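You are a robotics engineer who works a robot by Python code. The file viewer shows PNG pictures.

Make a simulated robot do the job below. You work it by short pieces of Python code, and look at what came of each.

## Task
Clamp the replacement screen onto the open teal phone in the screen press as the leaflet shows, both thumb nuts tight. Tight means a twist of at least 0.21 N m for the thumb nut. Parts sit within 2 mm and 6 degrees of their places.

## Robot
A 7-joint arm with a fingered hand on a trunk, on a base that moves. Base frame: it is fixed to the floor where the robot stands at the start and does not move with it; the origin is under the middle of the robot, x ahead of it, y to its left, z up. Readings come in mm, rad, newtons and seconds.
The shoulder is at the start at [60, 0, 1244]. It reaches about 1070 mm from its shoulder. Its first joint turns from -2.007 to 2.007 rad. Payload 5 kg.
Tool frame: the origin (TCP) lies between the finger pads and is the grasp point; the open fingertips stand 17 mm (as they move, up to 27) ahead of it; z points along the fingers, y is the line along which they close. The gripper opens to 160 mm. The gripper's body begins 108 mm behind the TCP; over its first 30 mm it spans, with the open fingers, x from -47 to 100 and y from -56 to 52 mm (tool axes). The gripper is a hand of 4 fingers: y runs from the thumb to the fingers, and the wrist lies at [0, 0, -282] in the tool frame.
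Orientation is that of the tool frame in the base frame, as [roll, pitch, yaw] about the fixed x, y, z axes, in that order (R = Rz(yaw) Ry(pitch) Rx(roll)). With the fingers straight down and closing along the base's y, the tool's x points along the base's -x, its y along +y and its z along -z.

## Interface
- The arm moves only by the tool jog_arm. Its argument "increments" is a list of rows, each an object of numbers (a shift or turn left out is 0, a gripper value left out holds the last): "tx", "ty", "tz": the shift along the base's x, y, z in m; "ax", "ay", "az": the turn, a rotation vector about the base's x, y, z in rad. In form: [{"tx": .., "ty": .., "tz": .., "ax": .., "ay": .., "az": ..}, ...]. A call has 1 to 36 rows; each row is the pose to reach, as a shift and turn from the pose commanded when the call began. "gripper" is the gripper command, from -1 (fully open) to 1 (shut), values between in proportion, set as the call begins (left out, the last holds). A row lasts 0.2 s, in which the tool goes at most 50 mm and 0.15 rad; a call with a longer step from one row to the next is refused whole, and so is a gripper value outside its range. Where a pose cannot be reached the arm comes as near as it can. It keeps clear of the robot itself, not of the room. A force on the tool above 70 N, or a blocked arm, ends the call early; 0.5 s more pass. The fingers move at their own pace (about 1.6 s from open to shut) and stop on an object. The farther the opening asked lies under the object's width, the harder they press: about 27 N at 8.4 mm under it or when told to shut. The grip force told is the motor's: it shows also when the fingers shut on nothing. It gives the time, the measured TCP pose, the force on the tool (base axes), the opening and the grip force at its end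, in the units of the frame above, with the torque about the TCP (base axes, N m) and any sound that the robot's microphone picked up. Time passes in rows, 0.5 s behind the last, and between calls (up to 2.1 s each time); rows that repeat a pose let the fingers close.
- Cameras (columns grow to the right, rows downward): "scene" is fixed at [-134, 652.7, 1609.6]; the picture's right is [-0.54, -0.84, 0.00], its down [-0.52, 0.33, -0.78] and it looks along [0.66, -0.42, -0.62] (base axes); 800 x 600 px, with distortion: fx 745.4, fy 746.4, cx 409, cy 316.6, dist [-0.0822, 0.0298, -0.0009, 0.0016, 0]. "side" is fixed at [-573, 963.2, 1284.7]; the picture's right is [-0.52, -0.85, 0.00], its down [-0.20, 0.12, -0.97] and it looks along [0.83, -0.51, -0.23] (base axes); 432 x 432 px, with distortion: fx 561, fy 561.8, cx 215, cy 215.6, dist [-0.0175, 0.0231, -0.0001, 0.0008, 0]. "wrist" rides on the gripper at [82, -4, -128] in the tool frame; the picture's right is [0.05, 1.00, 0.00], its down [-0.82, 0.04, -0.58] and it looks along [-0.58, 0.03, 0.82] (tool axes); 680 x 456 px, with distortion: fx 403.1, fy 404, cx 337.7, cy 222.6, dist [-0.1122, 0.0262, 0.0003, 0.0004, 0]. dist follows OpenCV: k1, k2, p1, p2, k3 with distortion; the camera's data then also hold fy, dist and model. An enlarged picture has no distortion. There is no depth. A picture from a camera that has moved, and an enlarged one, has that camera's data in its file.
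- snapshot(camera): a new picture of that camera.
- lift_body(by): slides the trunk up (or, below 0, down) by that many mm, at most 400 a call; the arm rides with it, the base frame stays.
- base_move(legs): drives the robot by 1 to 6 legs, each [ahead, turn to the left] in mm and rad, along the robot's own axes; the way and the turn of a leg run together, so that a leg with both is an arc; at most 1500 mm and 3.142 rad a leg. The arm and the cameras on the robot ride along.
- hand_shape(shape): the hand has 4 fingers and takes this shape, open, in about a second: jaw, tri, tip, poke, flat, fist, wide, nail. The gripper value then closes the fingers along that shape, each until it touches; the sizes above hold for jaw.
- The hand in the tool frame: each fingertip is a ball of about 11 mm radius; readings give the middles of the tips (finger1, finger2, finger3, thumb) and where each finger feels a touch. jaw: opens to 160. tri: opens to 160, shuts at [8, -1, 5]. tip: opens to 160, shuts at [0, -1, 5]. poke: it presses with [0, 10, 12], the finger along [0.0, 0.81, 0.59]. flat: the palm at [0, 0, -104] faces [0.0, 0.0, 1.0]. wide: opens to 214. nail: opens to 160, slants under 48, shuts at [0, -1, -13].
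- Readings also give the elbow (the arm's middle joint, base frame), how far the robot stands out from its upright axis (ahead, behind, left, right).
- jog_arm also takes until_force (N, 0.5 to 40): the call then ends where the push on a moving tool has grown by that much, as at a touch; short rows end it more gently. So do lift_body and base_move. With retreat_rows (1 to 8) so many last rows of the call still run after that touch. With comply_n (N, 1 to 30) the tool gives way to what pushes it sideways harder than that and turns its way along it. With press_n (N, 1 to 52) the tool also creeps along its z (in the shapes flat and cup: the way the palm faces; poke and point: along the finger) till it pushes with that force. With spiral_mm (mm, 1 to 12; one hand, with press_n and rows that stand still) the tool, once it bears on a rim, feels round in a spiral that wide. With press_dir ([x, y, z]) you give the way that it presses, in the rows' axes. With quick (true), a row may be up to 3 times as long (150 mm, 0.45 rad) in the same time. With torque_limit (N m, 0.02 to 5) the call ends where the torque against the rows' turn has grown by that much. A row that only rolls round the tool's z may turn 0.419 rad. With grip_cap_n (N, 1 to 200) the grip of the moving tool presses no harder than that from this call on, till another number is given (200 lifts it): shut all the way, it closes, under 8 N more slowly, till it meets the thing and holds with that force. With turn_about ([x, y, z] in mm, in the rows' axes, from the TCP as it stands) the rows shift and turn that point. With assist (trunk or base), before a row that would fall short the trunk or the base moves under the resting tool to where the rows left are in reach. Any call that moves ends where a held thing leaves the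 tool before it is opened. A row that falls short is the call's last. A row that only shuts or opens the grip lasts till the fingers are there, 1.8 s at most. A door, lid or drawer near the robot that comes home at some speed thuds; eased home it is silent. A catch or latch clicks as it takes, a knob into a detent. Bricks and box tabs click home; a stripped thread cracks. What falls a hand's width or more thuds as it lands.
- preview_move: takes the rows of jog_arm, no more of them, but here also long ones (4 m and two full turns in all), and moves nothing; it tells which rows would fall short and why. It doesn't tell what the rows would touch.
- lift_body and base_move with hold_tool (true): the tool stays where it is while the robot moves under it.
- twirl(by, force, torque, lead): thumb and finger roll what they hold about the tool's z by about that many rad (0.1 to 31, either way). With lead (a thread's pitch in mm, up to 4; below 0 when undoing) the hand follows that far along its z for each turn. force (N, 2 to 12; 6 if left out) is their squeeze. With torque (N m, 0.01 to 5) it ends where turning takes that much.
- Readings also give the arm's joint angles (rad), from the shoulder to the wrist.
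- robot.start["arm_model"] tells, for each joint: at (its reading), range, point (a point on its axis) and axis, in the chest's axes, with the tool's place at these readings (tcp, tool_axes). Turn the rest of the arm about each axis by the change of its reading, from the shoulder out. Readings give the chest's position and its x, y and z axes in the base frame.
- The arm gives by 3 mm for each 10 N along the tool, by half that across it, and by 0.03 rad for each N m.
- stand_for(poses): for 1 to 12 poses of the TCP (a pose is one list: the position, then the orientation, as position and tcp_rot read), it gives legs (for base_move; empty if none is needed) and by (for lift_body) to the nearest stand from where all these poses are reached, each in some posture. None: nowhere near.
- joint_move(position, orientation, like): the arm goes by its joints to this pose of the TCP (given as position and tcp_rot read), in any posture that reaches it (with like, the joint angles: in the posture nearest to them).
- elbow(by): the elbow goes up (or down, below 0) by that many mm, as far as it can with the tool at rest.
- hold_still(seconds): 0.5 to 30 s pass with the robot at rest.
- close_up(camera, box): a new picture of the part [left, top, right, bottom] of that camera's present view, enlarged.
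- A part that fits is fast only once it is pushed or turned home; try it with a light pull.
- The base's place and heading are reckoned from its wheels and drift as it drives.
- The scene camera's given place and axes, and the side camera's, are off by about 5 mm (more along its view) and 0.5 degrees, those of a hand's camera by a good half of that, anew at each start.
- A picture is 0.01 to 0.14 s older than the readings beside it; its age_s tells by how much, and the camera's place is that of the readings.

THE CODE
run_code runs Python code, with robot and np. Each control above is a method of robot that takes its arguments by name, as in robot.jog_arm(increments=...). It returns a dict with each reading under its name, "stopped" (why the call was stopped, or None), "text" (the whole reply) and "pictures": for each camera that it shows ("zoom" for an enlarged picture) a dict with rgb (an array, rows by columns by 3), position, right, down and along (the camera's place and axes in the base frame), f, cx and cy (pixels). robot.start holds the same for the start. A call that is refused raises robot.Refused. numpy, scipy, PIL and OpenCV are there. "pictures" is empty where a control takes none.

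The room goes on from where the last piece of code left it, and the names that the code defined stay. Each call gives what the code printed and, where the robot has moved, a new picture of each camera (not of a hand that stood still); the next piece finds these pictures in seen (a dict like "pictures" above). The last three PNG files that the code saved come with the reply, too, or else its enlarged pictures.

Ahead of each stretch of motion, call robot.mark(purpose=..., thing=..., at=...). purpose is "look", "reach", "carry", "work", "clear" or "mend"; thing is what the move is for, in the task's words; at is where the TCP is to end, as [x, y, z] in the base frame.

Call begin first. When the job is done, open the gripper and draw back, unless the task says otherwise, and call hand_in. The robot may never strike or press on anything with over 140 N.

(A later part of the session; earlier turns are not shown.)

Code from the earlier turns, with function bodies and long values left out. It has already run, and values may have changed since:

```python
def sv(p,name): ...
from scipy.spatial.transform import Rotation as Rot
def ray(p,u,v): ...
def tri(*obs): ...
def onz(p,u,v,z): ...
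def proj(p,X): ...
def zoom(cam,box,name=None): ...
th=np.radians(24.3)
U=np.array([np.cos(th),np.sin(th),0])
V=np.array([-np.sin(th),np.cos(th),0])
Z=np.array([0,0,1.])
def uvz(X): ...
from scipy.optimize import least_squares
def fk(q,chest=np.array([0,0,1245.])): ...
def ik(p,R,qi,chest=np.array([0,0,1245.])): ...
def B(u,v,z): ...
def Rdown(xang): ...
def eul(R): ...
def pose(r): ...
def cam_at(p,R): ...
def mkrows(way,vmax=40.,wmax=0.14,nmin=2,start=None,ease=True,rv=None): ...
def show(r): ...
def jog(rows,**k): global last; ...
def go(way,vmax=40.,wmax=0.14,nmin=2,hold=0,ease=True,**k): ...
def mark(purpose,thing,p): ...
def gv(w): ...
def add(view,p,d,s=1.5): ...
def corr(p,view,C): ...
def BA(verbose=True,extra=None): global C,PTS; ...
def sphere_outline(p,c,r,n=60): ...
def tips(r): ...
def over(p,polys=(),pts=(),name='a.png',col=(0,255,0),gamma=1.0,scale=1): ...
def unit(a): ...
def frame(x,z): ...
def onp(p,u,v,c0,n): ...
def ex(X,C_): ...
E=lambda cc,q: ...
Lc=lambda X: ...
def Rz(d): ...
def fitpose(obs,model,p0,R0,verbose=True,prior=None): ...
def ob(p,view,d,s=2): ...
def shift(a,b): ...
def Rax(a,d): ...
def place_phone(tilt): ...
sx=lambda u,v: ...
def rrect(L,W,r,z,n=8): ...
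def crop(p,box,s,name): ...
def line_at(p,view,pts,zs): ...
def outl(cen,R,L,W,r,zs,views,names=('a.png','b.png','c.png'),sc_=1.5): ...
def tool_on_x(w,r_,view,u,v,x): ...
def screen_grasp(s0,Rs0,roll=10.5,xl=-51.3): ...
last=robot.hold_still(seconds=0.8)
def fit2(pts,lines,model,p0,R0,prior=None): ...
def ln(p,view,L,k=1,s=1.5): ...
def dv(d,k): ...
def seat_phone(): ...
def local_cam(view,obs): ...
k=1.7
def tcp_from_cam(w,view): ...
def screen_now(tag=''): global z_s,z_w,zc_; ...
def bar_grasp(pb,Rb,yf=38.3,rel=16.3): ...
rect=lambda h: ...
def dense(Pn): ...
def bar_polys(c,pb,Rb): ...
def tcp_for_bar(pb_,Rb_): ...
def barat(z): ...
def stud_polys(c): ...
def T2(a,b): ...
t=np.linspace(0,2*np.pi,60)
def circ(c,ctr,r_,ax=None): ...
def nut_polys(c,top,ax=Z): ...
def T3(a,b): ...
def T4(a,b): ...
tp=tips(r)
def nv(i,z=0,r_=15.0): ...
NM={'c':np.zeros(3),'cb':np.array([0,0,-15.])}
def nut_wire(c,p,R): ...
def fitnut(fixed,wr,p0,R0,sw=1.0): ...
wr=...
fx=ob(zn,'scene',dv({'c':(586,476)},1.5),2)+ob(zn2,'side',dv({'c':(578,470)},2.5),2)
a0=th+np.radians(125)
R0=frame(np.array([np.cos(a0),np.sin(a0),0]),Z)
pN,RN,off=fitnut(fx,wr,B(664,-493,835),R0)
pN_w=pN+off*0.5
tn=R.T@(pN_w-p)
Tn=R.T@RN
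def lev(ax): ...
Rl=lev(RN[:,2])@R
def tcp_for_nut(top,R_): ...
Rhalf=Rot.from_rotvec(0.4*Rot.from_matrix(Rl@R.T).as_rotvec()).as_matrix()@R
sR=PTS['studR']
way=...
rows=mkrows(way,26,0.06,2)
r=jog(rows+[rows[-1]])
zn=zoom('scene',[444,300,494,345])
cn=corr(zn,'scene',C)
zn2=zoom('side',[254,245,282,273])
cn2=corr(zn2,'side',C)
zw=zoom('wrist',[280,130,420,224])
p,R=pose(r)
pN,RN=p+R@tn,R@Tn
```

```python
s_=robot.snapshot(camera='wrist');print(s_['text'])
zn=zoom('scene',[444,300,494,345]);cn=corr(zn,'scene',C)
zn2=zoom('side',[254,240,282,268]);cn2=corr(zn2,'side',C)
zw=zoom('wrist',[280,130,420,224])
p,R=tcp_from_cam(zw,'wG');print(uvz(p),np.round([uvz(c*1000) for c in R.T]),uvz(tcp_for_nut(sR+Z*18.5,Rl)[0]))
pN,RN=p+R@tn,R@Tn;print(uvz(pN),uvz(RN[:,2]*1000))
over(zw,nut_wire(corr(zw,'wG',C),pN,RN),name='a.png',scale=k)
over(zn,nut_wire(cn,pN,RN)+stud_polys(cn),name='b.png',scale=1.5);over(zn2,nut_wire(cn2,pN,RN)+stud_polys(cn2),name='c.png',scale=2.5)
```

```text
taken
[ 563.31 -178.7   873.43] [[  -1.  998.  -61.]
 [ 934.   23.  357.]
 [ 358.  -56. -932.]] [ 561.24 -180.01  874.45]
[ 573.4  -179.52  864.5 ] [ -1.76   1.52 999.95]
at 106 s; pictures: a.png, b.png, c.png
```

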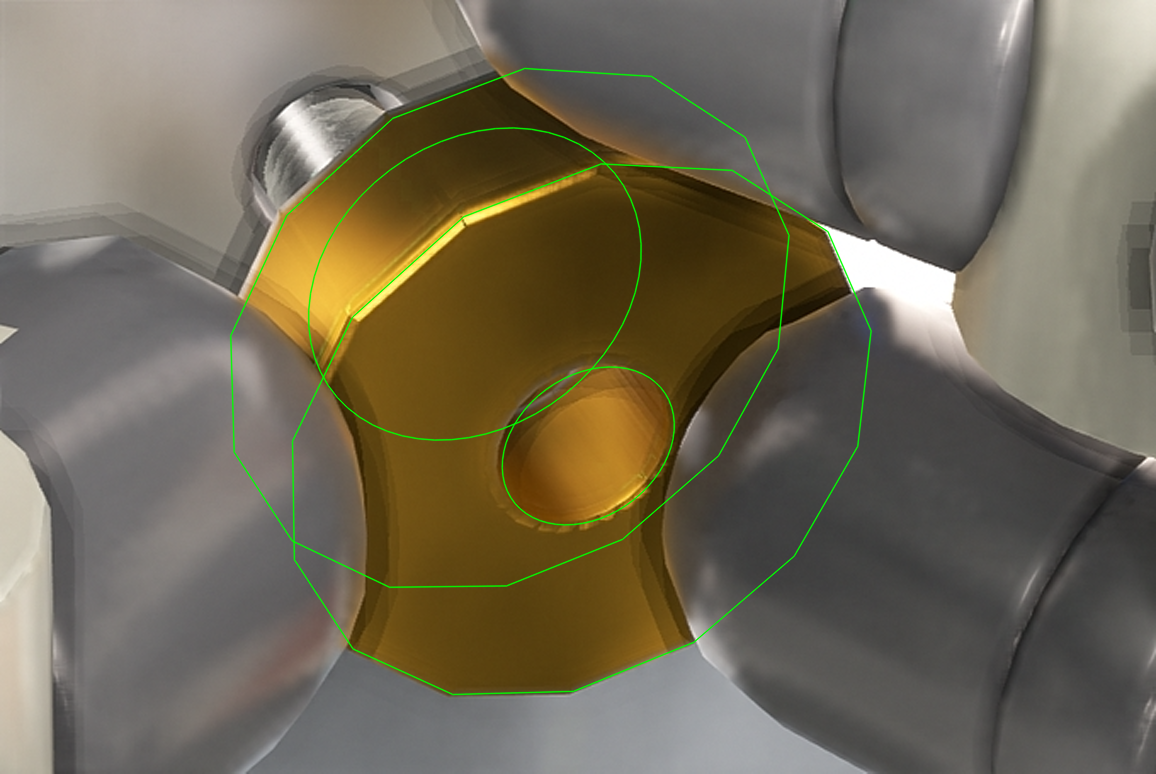

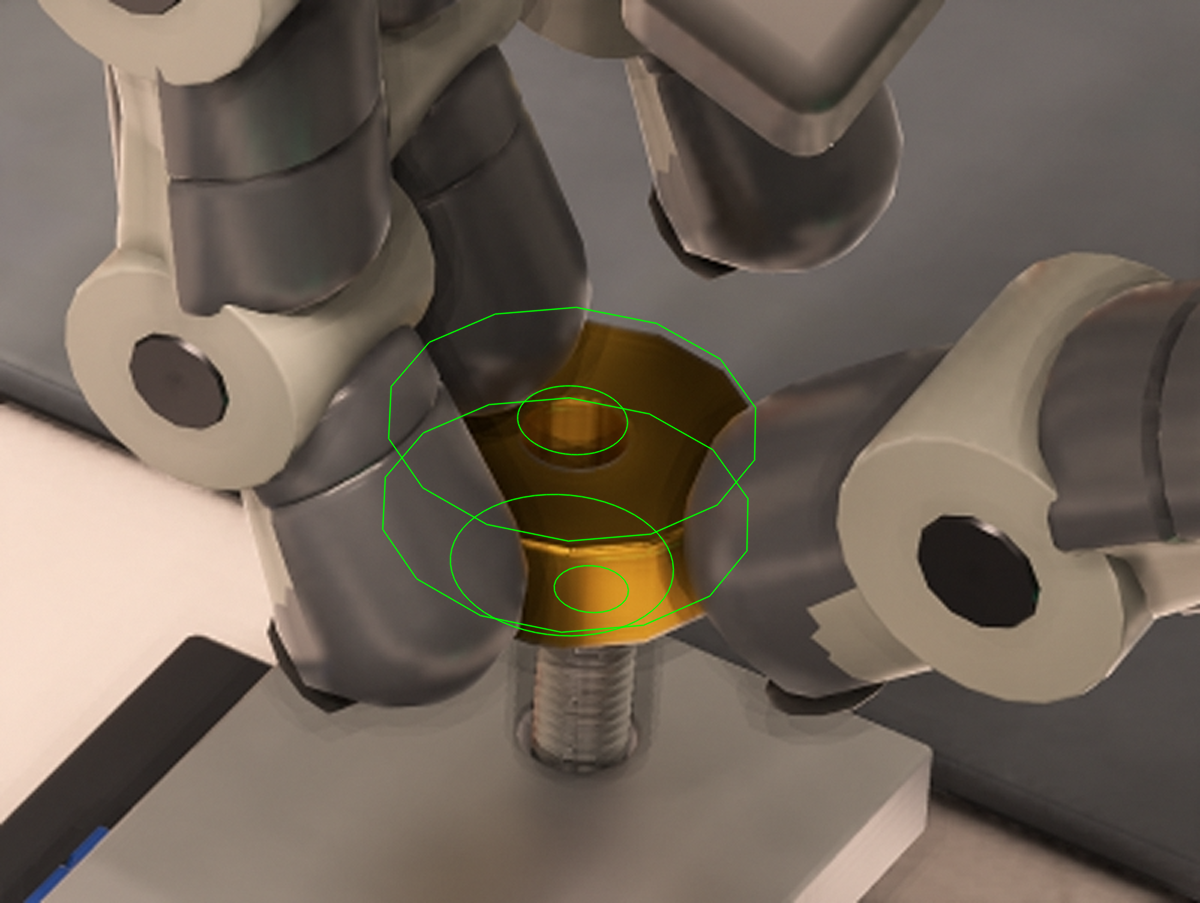

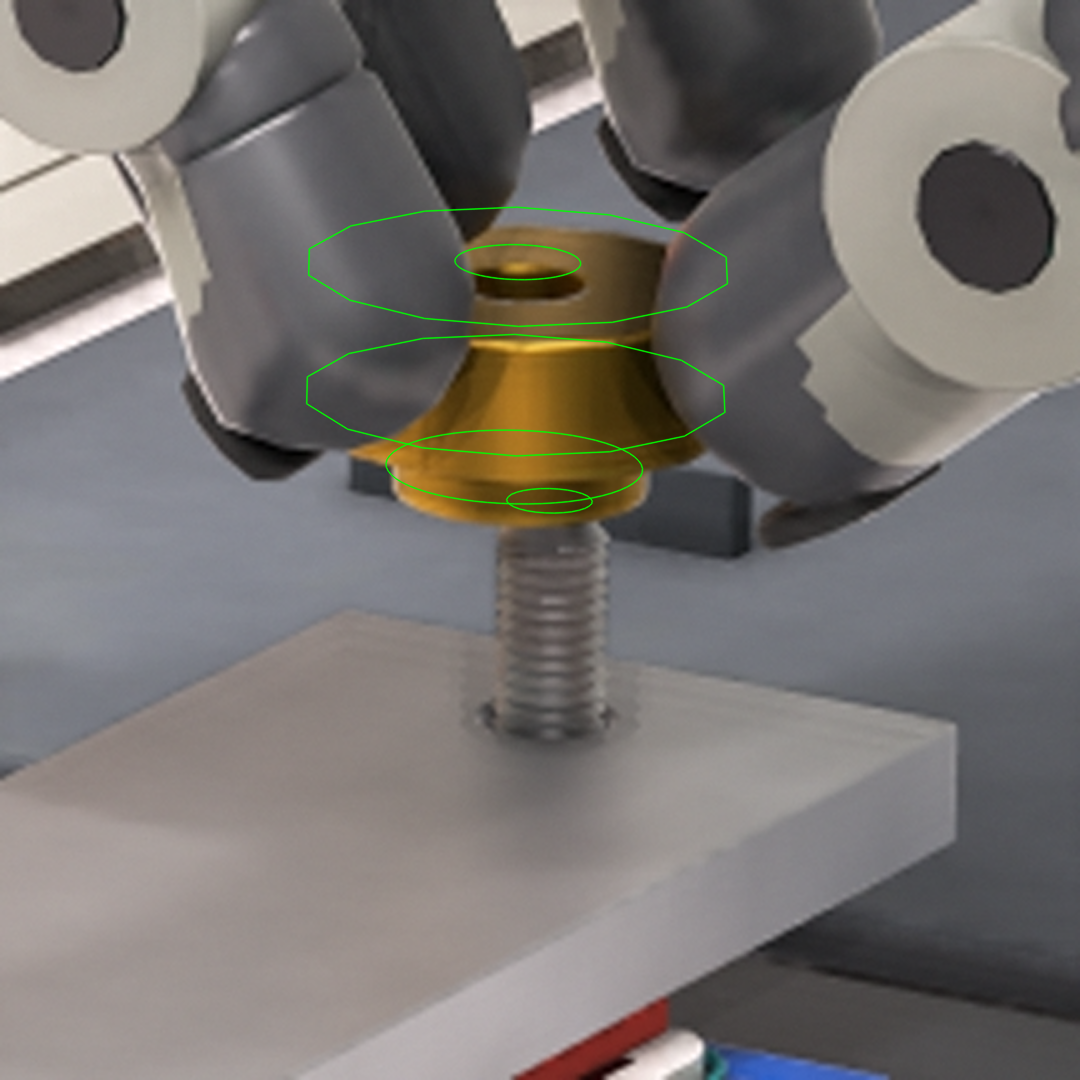

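```python
wr=ob(zw,'wG',dv({'v0':(461,214),'v1':(600,165),'v3':(827,230),'v8':(572,692),'v9':(448,695),'v13':(349,314),'b0':(388,113),'b13':(279,211),'c':(582,444)},k),2)
fx=ob(zn,'scene',dv({'c':(577,434)},1.5),1.5)+ob(zn2,'side',dv({'c':(522,283)},2.5),1.5)
pN2,RN2,off=fitnut(fx,wr,pN,RN,sw=3)
print(uvz(pN2),uvz(RN2[:,2]*1000),uvz(off),'bottom-stud',uvz(pN2-15*RN2[:,2]-sR))
cw=corr(zw,'wG',C)
def stud_wire(c,s,o=np.zeros(3)):
    a=s+o
    d=unit(np.cross(c['position']-a,Z))
    return [circ(c,a,3),circ(c,a-Z*16.3,4),proj(c,[a-Z*2+4*d,a-Z*16.3+4*d]),proj(c,[a-Z*2-4*d,a-Z*16.3-4*d])]
over(zw,nut_wire(cw,pN2+off,RN2)[:1]+stud_wire(cw,sR,off),name='a.png',scale=k)
over(zn,nut_wire(cn,pN2,RN2)+stud_wire(cn,sR),name='b.png',scale=1.5);over(zn2,nut_wire(cn2,pN2,RN2)+stud_wire(cn2,sR),name='c.png',scale=2.5)
```

```text
res [-0.2  0.1  0.2 -0.2 -0.2  0.1 -0.3 -1.1 -0.1 -0.2 -0.9 -0.3 -0.1 -0.2 -0.4  0.4  0.2  0.4  0.7  0.2  1.   0.6 -0.2  0.3  0.8]
[ 573.06 -179.88  862.9 ] [  0.5   -3.84 999.94] [-0.2   1.    2.43] bottom-stud [1.75 1.08 0.89]
at 106 s; pictures: a.png, b.png, c.png
```

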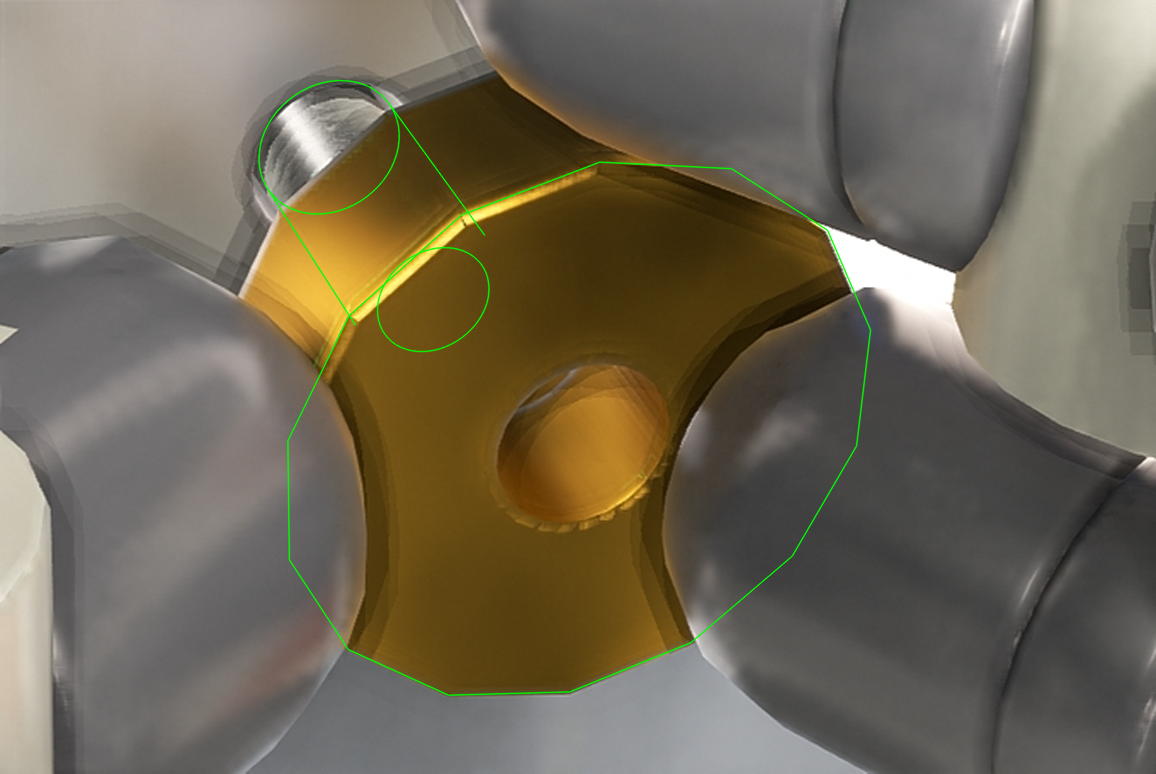

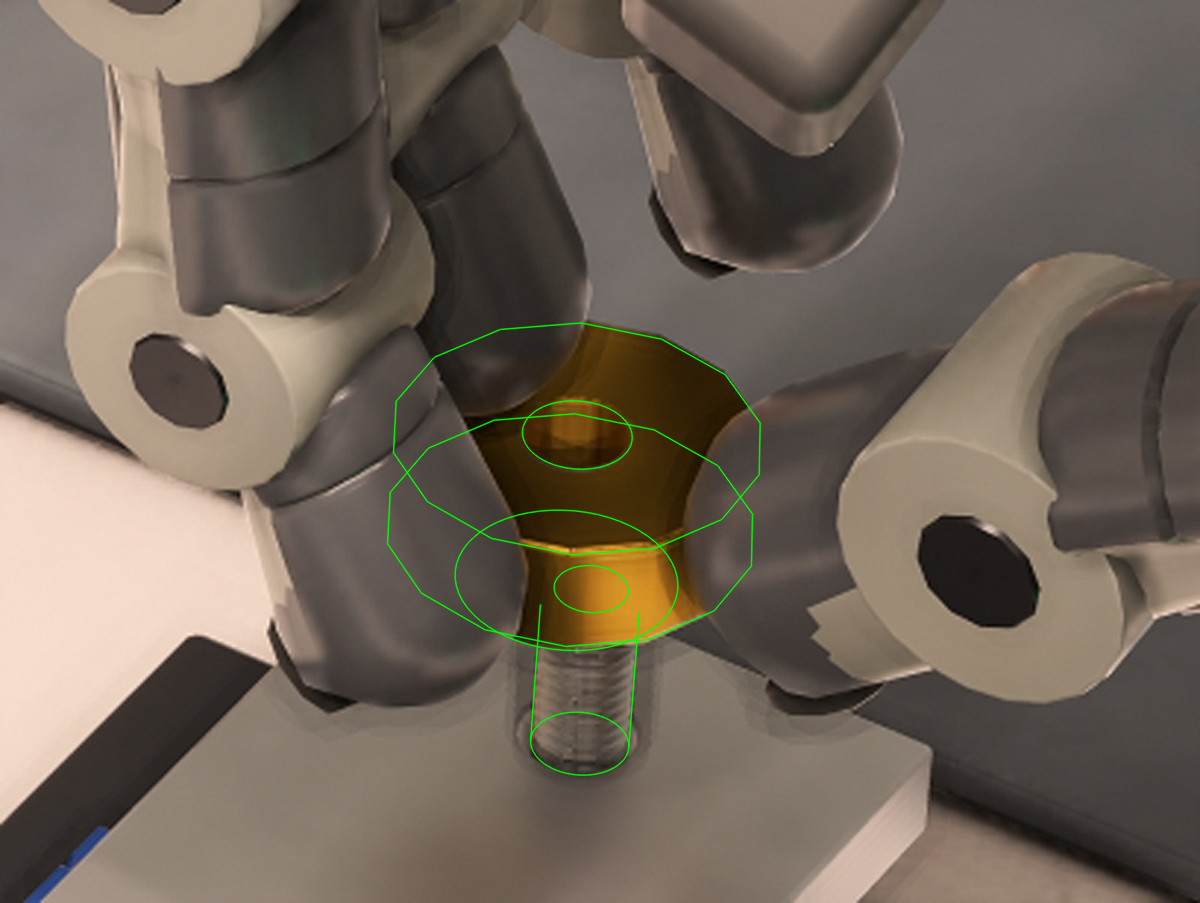

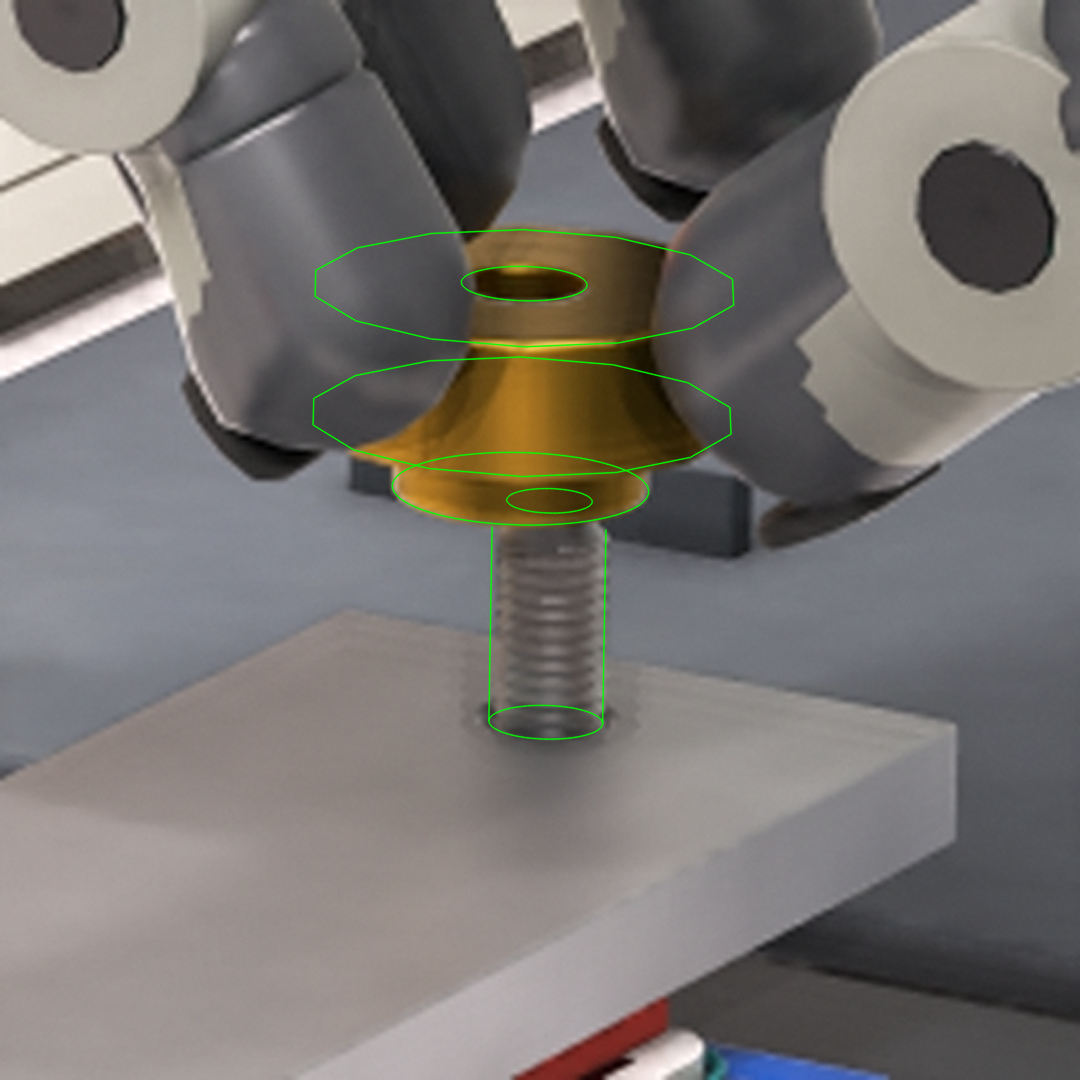

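```python
def rel(*ds):
    out=[]
    for d in ds:
        q=B(*d)-B(0,0,0);out.append(dict(tx=float(q[0]/1e3),ty=float(q[1]/1e3),tz=float(q[2]/1e3)))
    return out
r=jog(rel((-1.4,-0.85,0.2),(-2.0,-1.2,0),*[(-2.0,-1.2,-z_) for z_ in np.arange(0.8,7.3,0.8)]),until_force=2.0)
def look_nut(bs,bd,view):
    global zn,cn,zn2,cn2,zw,cw
    zn=zoom('scene',bs);cn=corr(zn,'scene',C);zn2=zoom('side',bd);cn2=corr(zn2,'side',C);zw=zoom('wrist',[280,130,420,224]);cw=corr(zw,view,C)
bsR,bdR=[444,300,494,345],[254,240,282,268]
look_nut(bsR,bdR,'wH')
Rv=lev(RN2[:,2])@RN2
over(zw,name='a.png',scale=k)
over(zn,nut_wire(cn,sR+Z*13,Rv),name='b.png',scale=1.5);over(zn2,nut_wire(cn2,sR+Z*13,Rv),name='c.png',scale=2.5)
```

```text
t 108.3 stop stopped in row 9: the force on the tool changed by as much as was asked; the commanded pose now lies on the row's line, as far along as the tool got uvz [ 560.86 -180.38  869.4 ] xang 89.95 zaxis [ 357.  -54. -933.] F [ 0.4   0.15 -0.8 ] M [-0.01 -0.03 -0.01] w 8.5 ff 6.8
   fingertips: [[30.0, 8.9, 5.3], [0.9, 20.2, 8.2], [-29.7, 8.2, 4.9], [0.7, -16.0, 2.5]]
   touch: [-, [1.9, 17.9, 18.5], -, [-0.6, -6.0, 7.1]]
   joint angles: [0.476, 0.806, 0.599, 2.398, 0.855, -0.504, -1.148]
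   joints allow a turn about the tool's z of: [4.712, -5.061]
   robot x, y, heading: [89.3, 0.9, 0.004]
   stopped in row 9: the force on the tool changed by as much as was asked; the commanded pose now lies on the row's line, as far along as the tool got
at 108 s; pictures: scene, wrist, side, a.png, b.png, c.png
```

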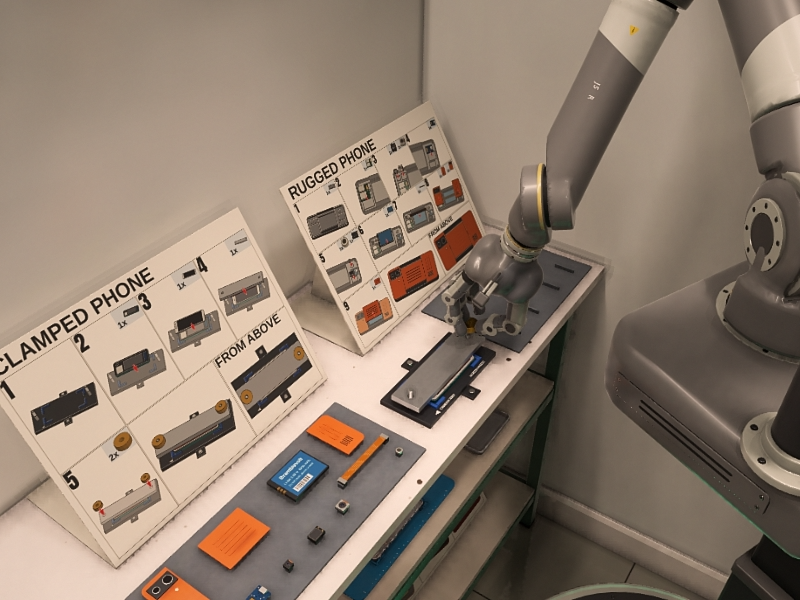

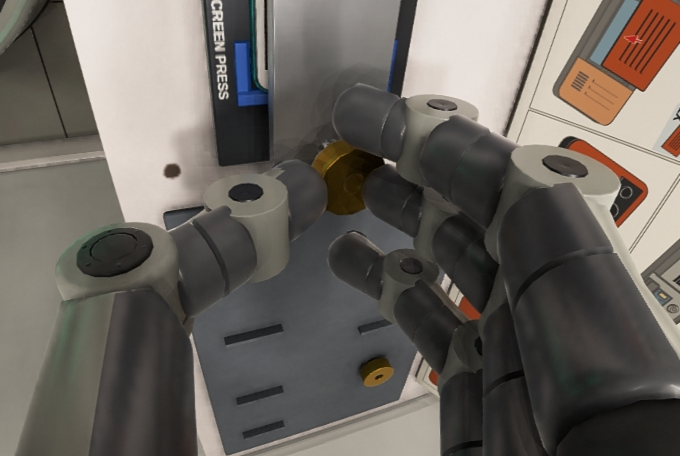

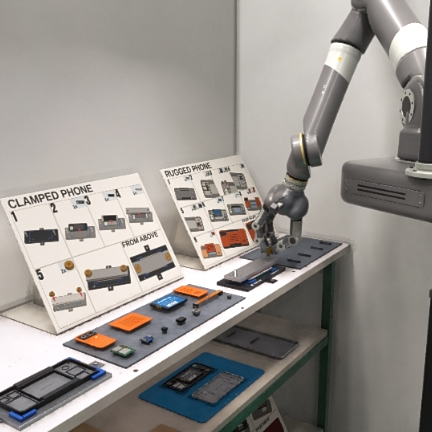

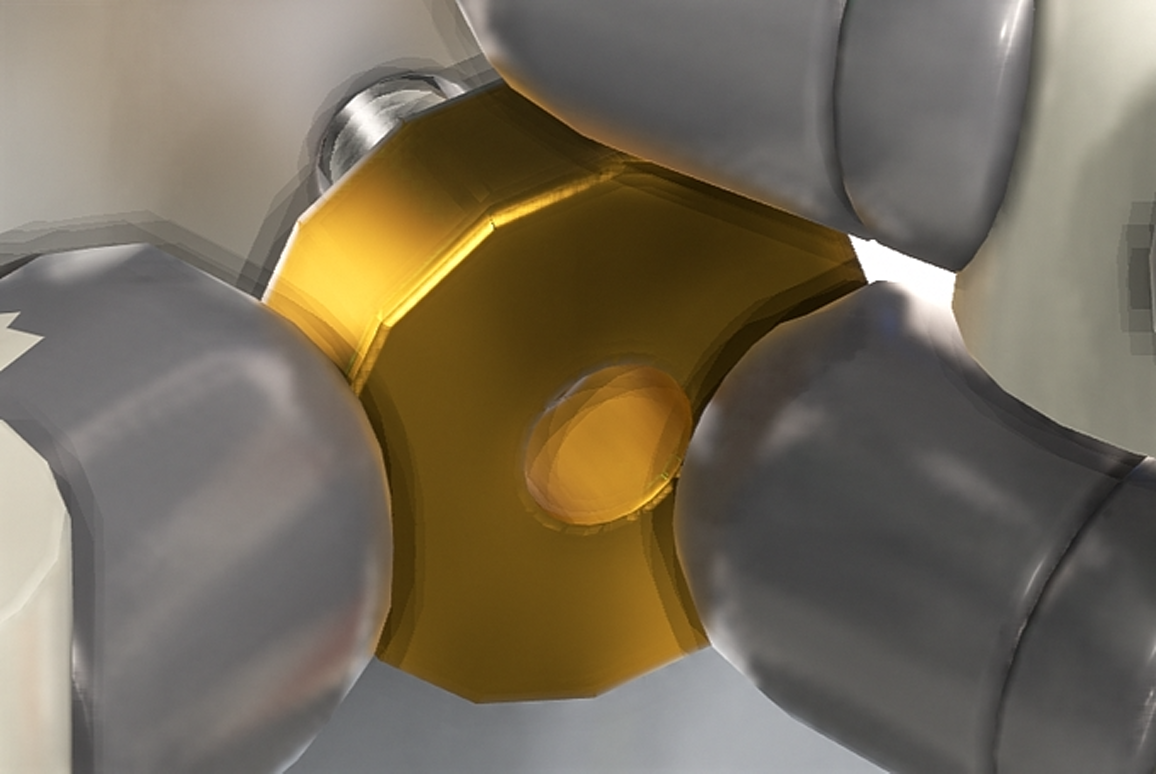

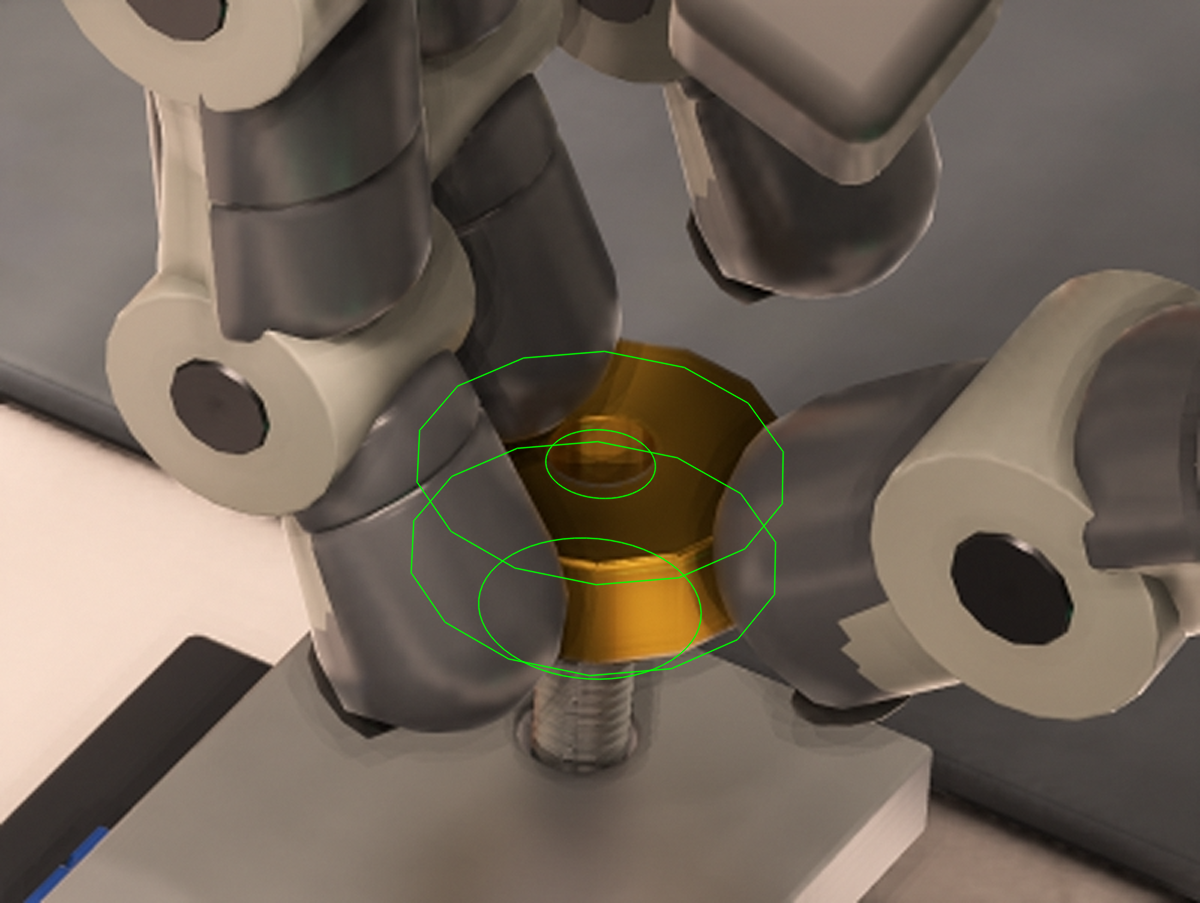

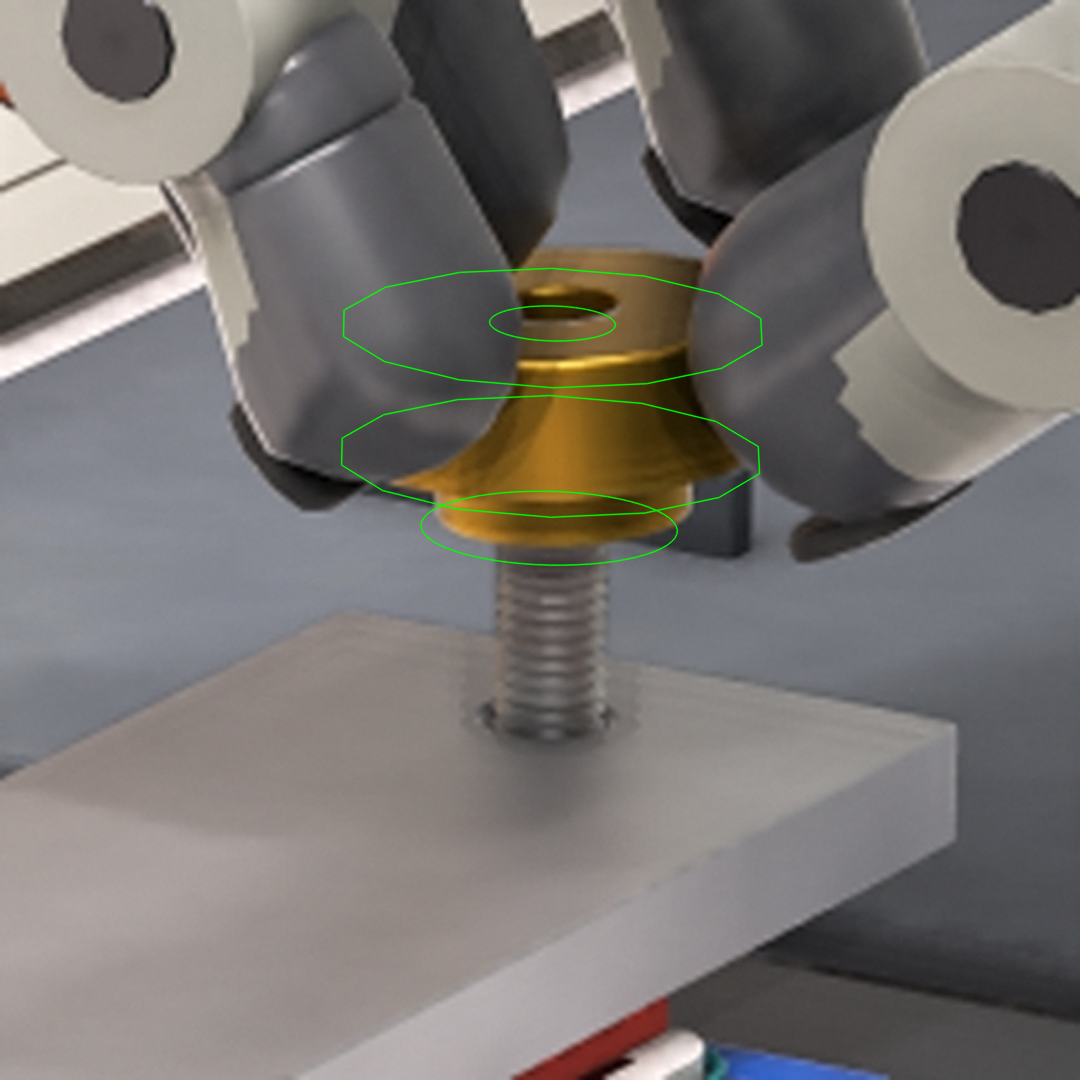

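```python
wr=ob(zw,'wH',dv({'v0':(487,217),'v1':(626,162),'v8':(595,696),'v9':(474,702),'v13':(378,319),'b0':(404,123),'b13':(299,222),'c':(609,445)},k),2)
fx=ob(zn,'scene',dv({'c':(602,450)},1.5),1.5)+ob(zn2,'side',dv({'c':(556,303)},2.5),1.5)
pN2,RN2,off=fitnut(fx,wr,pN2,RN2,sw=3)
print(uvz(pN2),uvz(RN2[:,2]*1000),uvz(off),'bottom-stud',uvz(pN2-15*RN2[:,2]-sR))
over(zw,nut_wire(cw,pN2+off,RN2)[:2]+stud_wire(cw,sR,off),name='a.png',scale=k)
over(zn2,nut_wire(cn2,pN2,RN2)+stud_wire(cn2,sR),name='c.png',scale=2.5)
p,R=tcp_from_cam(zw,'wH');print(uvz(p),R.T@(pN2+off-p),R.T@RN2[:,2])
```

```text
res [ 0.4  0.  -0.6 -0.   0.3 -0.2 -0.9 -0.6 -0.6 -0.2  0.2  0.   0.   0.6  0.3 -0.4  0.4  0.1  0.2  0.6 -0.   0.2  0.2]
[ 571.12 -180.9   861.46] [ 51.46  16.5  998.49] [0.1  0.53 0.71] bottom-stud [-0.96 -0.24 -0.53]
[ 560.49 -180.1   870.  ] [ 0.19  7.21 11.15] [-0.04  0.41 -0.91]
at 108 s; pictures: a.png, c.png
```

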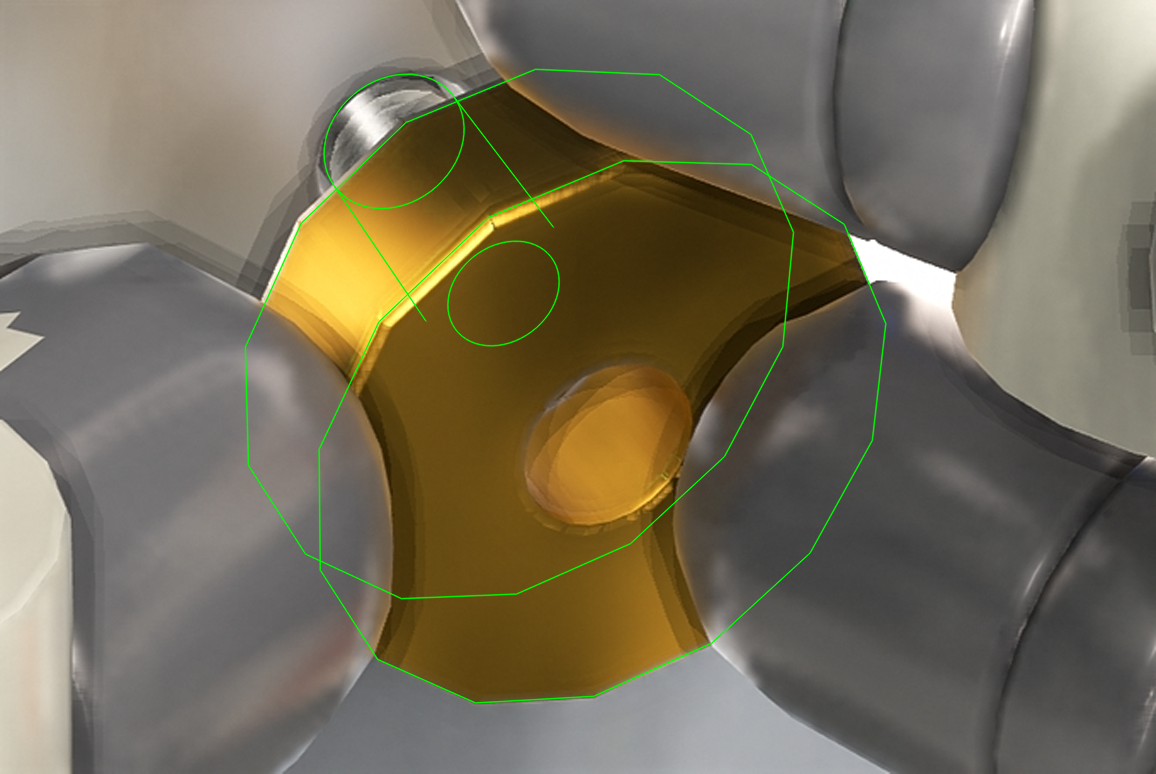

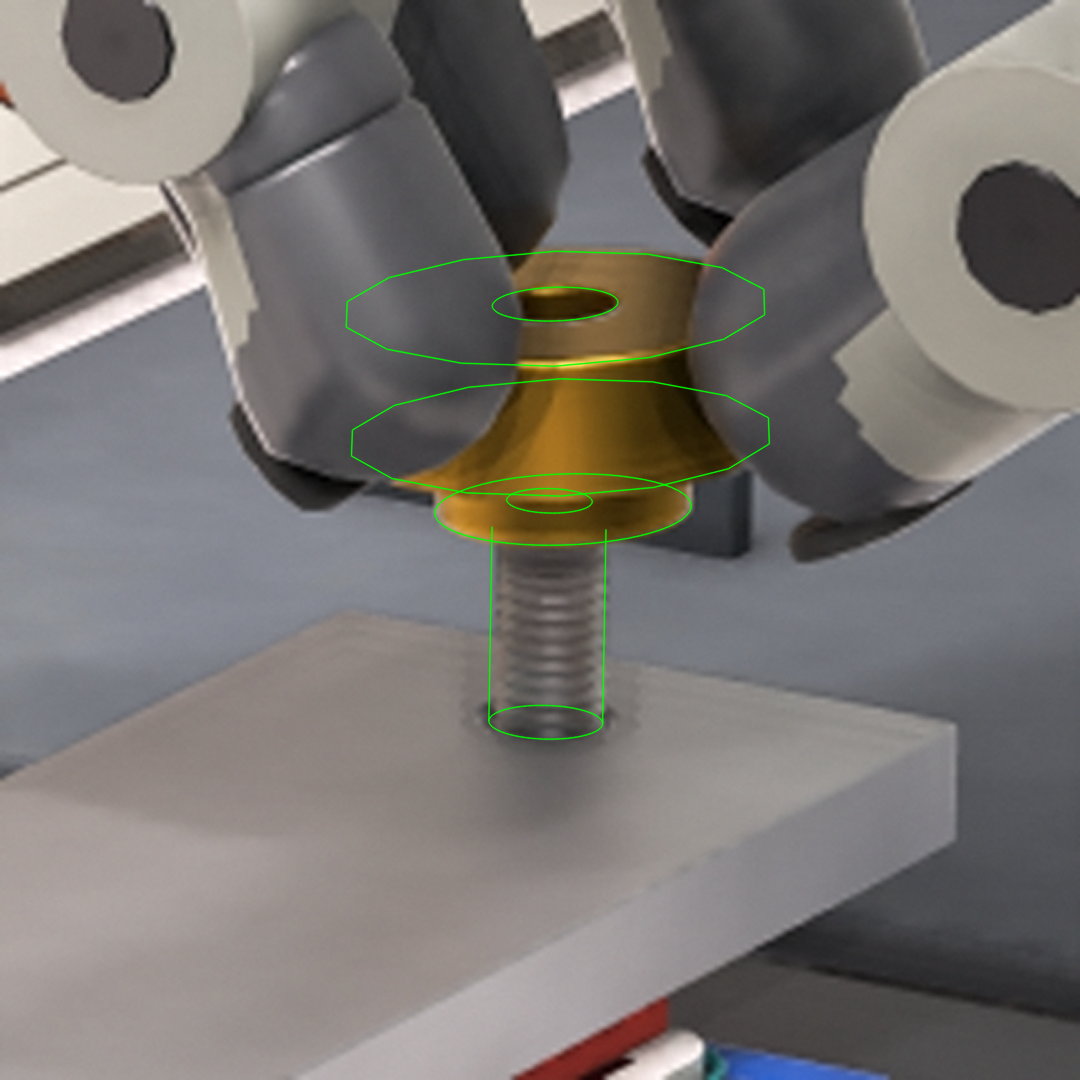

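```python
pT=p-off            # true TCP
cb=pN2-15*RN2[:,2]
Rlv=lev(RN2[:,2]);sh=B(0.8,0.25,0)-B(0,0,0)
def turn_rows(items):
    out=[]
    for s,Rr in items:
        w_=Rot.from_matrix(Rr).as_rotvec();out.append(dict(tx=float(s[0]/1e3),ty=float(s[1]/1e3),tz=float(s[2]/1e3),ax=float(w_[0]),ay=float(w_[1]),az=float(w_[2])))
    return out
half=Rot.from_rotvec(0.5*Rot.from_matrix(Rlv).as_rotvec()).as_matrix()
items=[(sh*0.6,half),(sh,Rlv),(sh,Rlv),(sh,Rlv)]+[(sh,Rz(-a)@Rlv) for a in(2,5,9,13,17,21,25,29,32,34)]
rows=turn_rows(items);ta=[float(x) for x in cb-pT]
print(robot.preview_move(increments=rows)['text'])
mark('work','thumb nut',pT)
r=jog(rows,turn_about=ta,press_n=2.0,press_dir=[0,0,-1])
look_nut(bsR,bdR,'wI')
over(zw,name='a.png',scale=k)
over(zn,nut_wire(cn,sR+Z*14.5,Rv),name='b.png',scale=1.5);over(zn2,nut_wire(cn2,sR+Z*14.5,Rv),name='c.png',scale=2.5)
```

```text
every row is in reach
fingertips at the last pose, as now bent (base frame): [[599.0, 95.0, 868.0], [606.0, 63.0, 871.0], [589.0, 36.0, 870.0], [571.0, 69.0, 861.0]]
t 111.4 stop None uvz [ 561.43 -173.29  864.3 ] xang 55.51 zaxis [ 314. -261. -913.] F [-0.1  -0.94 -1.8 ] M [-0.02 -0.02 -0.01] w 8.1 ff 6.9
   fingertips: [[30.0, 8.9, 5.3], [0.9, 20.2, 8.2], [-29.7, 8.2, 4.9], [0.7, -16.0, 2.5]]
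   touch: [-, [1.6, 17.8, 19.9], -, [0.0, -5.7, 7.0]]
   joint angles: [0.356, 0.885, 0.663, 2.388, 1.199, -0.88, -0.562]
   joints allow a turn about the tool's z of: [3.665, -5.76]
   robot x, y, heading: [89.3, 0.9, 0.004]
at 111 s; pictures: scene, wrist, side, a.png, b.png, c.png
```

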